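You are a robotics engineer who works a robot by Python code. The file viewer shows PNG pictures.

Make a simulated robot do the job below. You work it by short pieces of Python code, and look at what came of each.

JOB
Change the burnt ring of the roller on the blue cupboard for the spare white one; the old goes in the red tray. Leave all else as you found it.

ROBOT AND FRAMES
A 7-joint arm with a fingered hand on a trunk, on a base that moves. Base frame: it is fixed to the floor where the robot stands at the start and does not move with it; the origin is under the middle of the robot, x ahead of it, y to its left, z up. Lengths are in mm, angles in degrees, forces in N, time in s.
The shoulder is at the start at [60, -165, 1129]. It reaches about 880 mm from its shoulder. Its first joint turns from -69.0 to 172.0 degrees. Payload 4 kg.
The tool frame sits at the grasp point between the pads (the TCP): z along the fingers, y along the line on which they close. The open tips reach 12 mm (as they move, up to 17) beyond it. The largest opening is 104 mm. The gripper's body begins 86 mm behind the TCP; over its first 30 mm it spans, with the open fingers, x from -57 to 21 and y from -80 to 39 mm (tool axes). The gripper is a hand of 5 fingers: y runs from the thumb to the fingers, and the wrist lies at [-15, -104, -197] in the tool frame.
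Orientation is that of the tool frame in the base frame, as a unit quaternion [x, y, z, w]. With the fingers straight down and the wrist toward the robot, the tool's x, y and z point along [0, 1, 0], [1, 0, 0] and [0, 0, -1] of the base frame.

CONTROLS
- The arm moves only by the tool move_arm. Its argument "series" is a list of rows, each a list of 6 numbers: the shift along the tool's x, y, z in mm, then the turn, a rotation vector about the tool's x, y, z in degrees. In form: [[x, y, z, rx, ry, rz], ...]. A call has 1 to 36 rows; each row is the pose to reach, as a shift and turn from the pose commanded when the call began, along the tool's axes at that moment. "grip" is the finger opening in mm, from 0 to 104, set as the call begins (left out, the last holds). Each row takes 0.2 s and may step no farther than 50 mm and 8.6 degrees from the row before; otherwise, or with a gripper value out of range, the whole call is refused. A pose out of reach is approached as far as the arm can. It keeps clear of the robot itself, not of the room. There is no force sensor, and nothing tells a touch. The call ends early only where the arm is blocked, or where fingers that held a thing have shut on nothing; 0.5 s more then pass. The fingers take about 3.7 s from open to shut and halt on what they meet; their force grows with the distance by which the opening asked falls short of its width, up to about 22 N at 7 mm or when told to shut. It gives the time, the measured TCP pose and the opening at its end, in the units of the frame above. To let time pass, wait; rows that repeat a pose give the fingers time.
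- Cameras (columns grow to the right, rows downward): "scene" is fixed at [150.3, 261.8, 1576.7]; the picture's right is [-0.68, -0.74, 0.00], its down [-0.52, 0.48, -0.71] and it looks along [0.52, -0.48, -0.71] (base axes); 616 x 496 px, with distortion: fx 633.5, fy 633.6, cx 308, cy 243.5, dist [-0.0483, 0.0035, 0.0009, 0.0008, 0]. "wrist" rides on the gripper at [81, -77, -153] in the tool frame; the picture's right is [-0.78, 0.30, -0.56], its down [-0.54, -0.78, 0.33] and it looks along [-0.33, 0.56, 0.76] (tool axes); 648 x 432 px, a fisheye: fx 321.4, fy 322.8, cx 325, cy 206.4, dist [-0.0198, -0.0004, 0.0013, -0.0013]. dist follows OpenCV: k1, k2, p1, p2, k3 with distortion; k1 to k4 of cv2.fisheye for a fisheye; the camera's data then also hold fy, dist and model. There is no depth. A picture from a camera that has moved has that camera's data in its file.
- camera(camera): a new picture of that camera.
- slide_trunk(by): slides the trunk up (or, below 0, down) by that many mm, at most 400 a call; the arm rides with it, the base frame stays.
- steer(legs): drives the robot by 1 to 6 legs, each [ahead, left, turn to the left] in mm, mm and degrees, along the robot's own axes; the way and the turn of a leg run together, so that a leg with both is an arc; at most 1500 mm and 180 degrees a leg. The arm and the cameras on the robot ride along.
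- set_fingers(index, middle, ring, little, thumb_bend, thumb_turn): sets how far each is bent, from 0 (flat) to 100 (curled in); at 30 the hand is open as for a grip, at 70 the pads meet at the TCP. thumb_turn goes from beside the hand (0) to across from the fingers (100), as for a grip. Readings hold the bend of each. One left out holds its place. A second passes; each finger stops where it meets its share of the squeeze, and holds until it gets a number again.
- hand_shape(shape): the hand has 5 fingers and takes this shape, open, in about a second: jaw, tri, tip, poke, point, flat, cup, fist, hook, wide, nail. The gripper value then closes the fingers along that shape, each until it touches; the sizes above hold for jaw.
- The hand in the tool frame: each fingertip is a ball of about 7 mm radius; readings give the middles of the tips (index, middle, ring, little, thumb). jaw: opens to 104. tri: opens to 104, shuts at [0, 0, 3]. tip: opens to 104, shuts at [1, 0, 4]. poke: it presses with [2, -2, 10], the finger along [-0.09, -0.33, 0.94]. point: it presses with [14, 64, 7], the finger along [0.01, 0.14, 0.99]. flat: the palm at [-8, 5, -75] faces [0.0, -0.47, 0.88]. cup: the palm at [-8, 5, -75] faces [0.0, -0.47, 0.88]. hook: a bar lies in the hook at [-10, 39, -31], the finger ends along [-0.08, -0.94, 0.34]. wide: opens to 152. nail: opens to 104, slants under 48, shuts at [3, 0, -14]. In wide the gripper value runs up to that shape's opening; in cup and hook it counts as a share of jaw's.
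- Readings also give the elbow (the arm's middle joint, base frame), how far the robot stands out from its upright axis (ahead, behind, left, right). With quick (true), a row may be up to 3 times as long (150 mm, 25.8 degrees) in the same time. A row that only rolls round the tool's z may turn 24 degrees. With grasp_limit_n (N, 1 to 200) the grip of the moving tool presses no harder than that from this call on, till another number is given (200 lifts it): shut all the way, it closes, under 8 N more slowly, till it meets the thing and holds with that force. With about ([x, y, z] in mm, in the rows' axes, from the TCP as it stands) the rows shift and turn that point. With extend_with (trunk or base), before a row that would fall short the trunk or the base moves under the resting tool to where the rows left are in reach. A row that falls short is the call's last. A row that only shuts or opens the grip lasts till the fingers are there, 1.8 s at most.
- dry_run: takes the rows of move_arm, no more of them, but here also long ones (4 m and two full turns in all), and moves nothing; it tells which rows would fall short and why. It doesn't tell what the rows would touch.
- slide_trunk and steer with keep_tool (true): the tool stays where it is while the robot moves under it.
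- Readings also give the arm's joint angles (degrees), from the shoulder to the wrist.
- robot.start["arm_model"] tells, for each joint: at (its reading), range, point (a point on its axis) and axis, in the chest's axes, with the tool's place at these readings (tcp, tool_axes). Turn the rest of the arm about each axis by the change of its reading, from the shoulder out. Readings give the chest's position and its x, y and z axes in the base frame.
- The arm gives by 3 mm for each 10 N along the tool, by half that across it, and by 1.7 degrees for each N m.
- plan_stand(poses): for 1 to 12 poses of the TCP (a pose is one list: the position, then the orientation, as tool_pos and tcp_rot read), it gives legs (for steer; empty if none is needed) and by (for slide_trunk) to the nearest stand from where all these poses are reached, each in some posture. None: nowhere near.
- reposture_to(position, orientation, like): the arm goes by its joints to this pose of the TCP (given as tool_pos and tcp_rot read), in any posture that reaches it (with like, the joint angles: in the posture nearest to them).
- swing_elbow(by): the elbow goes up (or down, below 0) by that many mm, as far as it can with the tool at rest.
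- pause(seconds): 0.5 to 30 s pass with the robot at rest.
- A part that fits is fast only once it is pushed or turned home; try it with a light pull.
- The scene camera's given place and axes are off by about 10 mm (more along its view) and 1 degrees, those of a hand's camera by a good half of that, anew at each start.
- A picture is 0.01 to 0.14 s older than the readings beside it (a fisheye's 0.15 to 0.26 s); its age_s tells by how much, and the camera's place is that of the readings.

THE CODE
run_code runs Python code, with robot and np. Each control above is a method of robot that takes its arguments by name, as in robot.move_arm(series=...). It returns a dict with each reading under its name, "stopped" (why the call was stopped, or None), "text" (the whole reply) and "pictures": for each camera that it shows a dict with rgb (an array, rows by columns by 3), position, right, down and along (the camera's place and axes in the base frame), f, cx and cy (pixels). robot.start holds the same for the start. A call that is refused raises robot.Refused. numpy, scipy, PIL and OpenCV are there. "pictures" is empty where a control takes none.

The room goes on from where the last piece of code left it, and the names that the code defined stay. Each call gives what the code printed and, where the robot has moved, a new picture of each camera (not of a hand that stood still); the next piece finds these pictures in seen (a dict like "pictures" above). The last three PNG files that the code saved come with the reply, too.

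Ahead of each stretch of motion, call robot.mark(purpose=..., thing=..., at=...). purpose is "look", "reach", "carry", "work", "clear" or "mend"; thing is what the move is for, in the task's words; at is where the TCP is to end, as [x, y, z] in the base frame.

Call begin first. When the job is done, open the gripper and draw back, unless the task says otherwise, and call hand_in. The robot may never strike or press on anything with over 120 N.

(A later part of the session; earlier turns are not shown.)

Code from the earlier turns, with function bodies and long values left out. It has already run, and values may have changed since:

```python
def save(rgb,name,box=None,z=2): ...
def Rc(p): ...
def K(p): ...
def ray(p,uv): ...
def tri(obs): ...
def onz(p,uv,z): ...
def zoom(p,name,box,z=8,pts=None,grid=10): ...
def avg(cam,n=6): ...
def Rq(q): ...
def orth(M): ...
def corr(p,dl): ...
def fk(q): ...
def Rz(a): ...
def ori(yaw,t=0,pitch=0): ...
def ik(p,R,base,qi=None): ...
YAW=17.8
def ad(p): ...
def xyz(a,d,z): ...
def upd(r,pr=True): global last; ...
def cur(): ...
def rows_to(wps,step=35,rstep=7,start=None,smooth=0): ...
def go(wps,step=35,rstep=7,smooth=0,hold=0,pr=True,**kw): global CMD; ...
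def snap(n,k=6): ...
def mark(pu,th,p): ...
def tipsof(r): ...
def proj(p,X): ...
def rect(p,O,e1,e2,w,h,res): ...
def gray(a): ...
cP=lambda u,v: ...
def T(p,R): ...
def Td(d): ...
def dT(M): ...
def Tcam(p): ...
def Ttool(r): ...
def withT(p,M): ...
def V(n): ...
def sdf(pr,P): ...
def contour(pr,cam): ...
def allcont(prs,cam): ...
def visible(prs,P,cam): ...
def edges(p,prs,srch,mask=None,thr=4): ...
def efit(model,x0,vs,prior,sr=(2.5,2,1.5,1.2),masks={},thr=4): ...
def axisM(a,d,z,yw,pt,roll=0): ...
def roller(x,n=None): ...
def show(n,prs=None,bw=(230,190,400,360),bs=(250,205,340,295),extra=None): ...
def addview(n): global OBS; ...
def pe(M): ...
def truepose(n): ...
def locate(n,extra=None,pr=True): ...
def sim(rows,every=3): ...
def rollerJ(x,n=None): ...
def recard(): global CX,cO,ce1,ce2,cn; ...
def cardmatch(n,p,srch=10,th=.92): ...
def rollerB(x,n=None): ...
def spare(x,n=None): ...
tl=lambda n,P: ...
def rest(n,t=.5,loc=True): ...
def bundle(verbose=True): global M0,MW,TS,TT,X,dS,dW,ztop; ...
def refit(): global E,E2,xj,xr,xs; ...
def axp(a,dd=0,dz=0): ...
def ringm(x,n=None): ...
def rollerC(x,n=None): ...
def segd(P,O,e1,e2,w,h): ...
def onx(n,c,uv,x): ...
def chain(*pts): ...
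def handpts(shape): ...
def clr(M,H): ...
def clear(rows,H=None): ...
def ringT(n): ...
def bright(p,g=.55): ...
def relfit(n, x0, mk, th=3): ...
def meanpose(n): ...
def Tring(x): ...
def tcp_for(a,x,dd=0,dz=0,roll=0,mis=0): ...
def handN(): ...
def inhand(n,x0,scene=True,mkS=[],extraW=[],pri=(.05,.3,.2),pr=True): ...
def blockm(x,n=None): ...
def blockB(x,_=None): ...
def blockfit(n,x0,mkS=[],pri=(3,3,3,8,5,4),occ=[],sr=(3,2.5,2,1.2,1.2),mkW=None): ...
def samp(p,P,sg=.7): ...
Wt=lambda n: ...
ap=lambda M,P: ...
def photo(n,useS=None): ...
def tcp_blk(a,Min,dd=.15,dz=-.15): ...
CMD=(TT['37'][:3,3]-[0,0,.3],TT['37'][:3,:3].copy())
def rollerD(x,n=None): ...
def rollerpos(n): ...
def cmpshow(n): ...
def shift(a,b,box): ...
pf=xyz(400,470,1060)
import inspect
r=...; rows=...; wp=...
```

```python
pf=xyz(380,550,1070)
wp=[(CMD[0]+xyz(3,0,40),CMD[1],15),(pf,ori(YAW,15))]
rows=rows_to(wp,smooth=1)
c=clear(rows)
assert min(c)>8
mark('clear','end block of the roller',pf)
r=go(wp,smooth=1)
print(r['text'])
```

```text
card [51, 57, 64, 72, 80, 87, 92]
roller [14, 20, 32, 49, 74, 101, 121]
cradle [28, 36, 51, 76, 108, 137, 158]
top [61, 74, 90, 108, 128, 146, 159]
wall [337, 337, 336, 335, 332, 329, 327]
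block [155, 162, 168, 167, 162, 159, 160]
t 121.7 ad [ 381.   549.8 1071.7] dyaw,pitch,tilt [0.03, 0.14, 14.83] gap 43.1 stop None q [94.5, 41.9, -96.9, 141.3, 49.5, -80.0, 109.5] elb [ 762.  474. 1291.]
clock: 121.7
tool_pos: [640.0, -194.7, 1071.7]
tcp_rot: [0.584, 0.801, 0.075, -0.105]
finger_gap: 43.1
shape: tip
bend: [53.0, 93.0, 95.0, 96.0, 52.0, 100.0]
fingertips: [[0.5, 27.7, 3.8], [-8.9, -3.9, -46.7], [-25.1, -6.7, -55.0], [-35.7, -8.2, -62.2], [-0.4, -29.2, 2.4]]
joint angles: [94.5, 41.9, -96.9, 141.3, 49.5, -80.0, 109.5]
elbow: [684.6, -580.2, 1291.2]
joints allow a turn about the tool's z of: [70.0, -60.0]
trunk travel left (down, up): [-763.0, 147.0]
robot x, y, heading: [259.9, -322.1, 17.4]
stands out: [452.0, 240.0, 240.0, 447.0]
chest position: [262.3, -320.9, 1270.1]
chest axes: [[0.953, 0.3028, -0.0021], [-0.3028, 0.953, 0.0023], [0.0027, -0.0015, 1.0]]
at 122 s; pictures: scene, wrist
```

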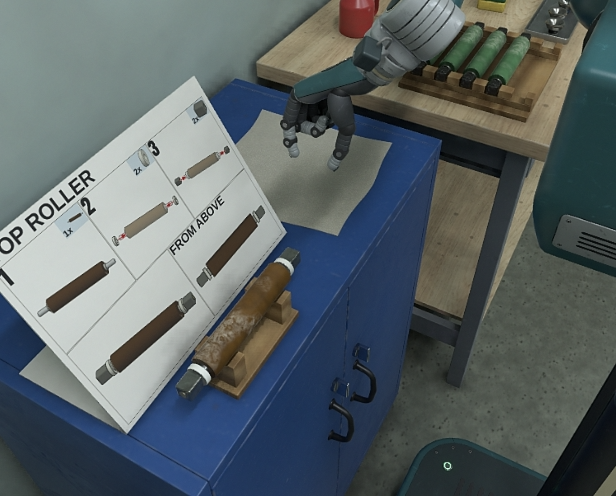

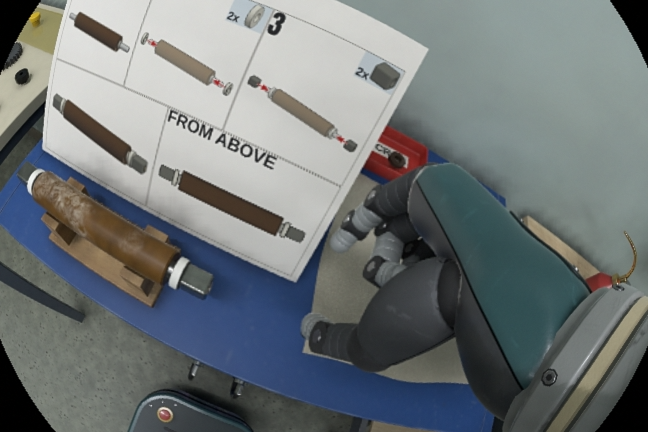

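```python
from PIL import Image
s=robot.camera(camera='scene')['pictures']['scene']['rgb']
w=robot.camera(camera='wrist')['pictures']['wrist']['rgb']
Image.fromarray(np.asarray(s,np.uint8)).crop((160,225,340,415)).resize((900,950),Image.BICUBIC).save('fin_s.png')
Image.fromarray(np.asarray(w,np.uint8)).crop((0,145,240,325)).resize((1200,900),Image.BICUBIC).save('fin_w.png')
Image.fromarray(np.asarray(w,np.uint8)).crop((345,110,455,200)).resize((880,720),Image.BICUBIC).save('fin_t.png')
```

```text
at 122 s; pictures: fin_s.png, fin_w.png, fin_t.png
```

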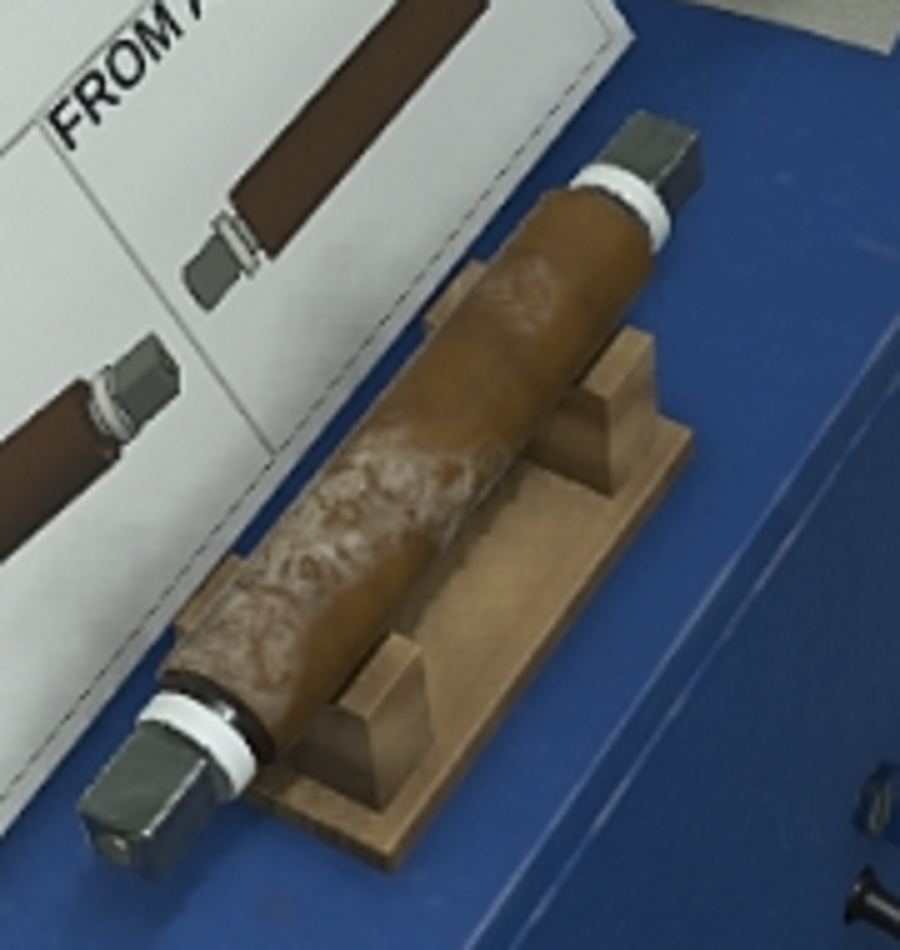

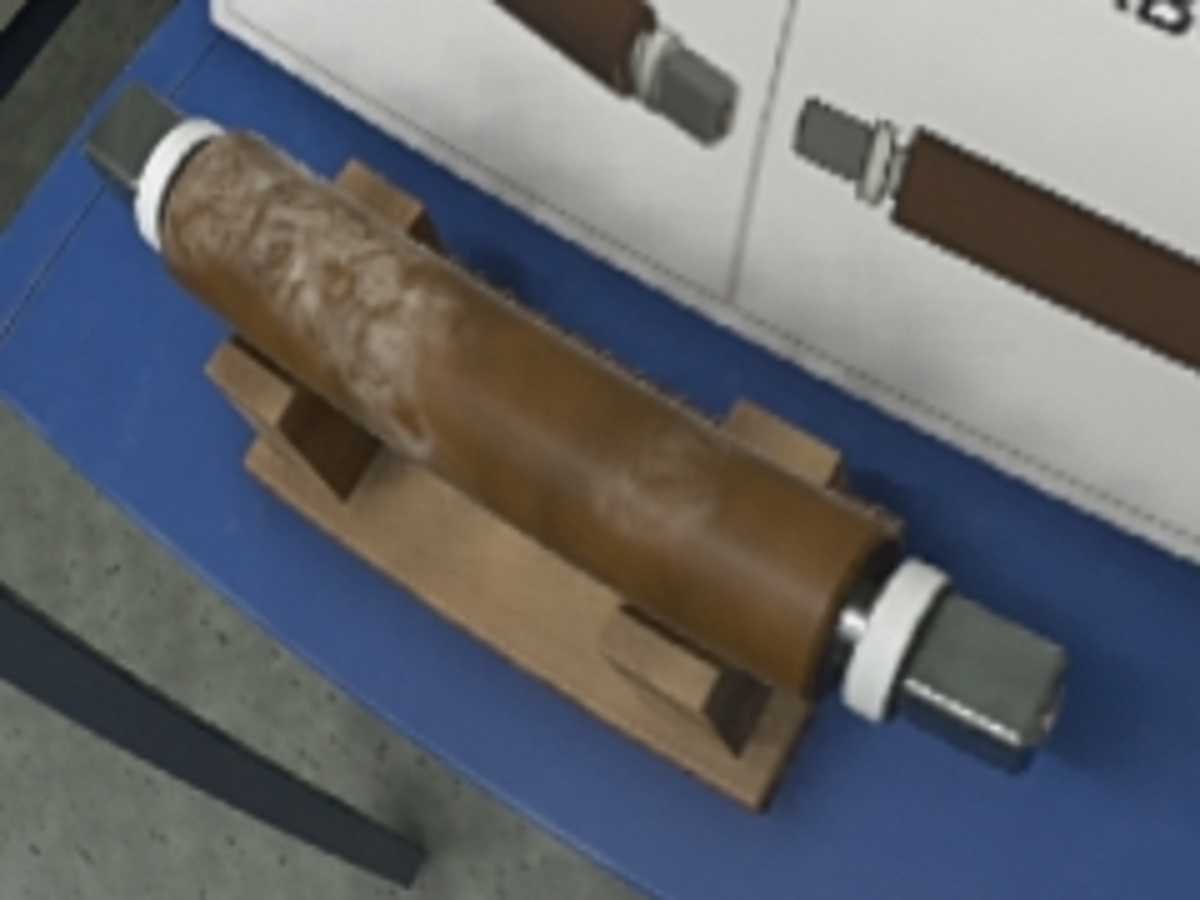

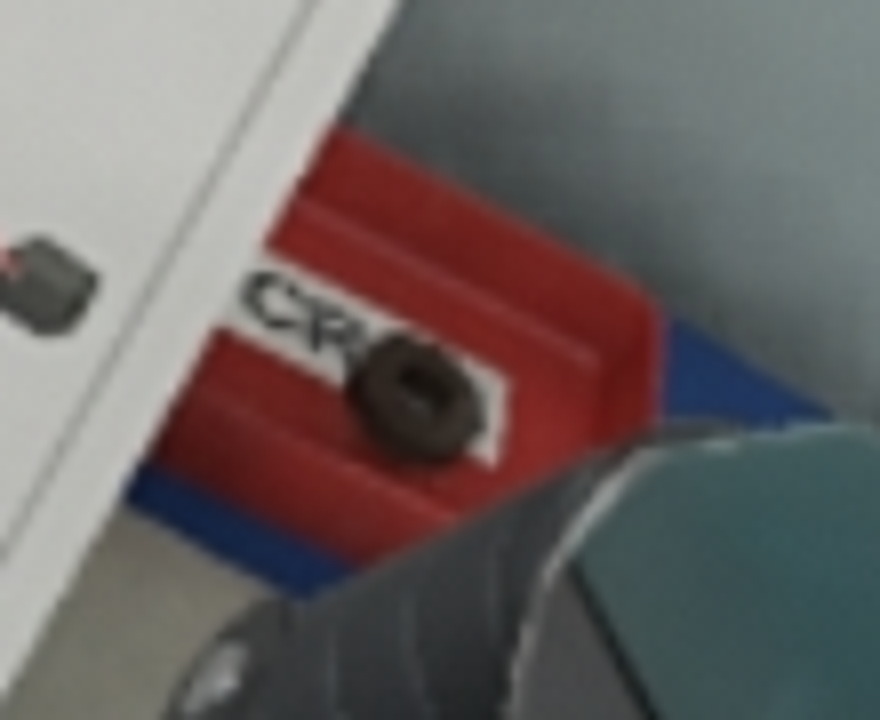

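Request:
hand_in()

```text
Handed in.
```

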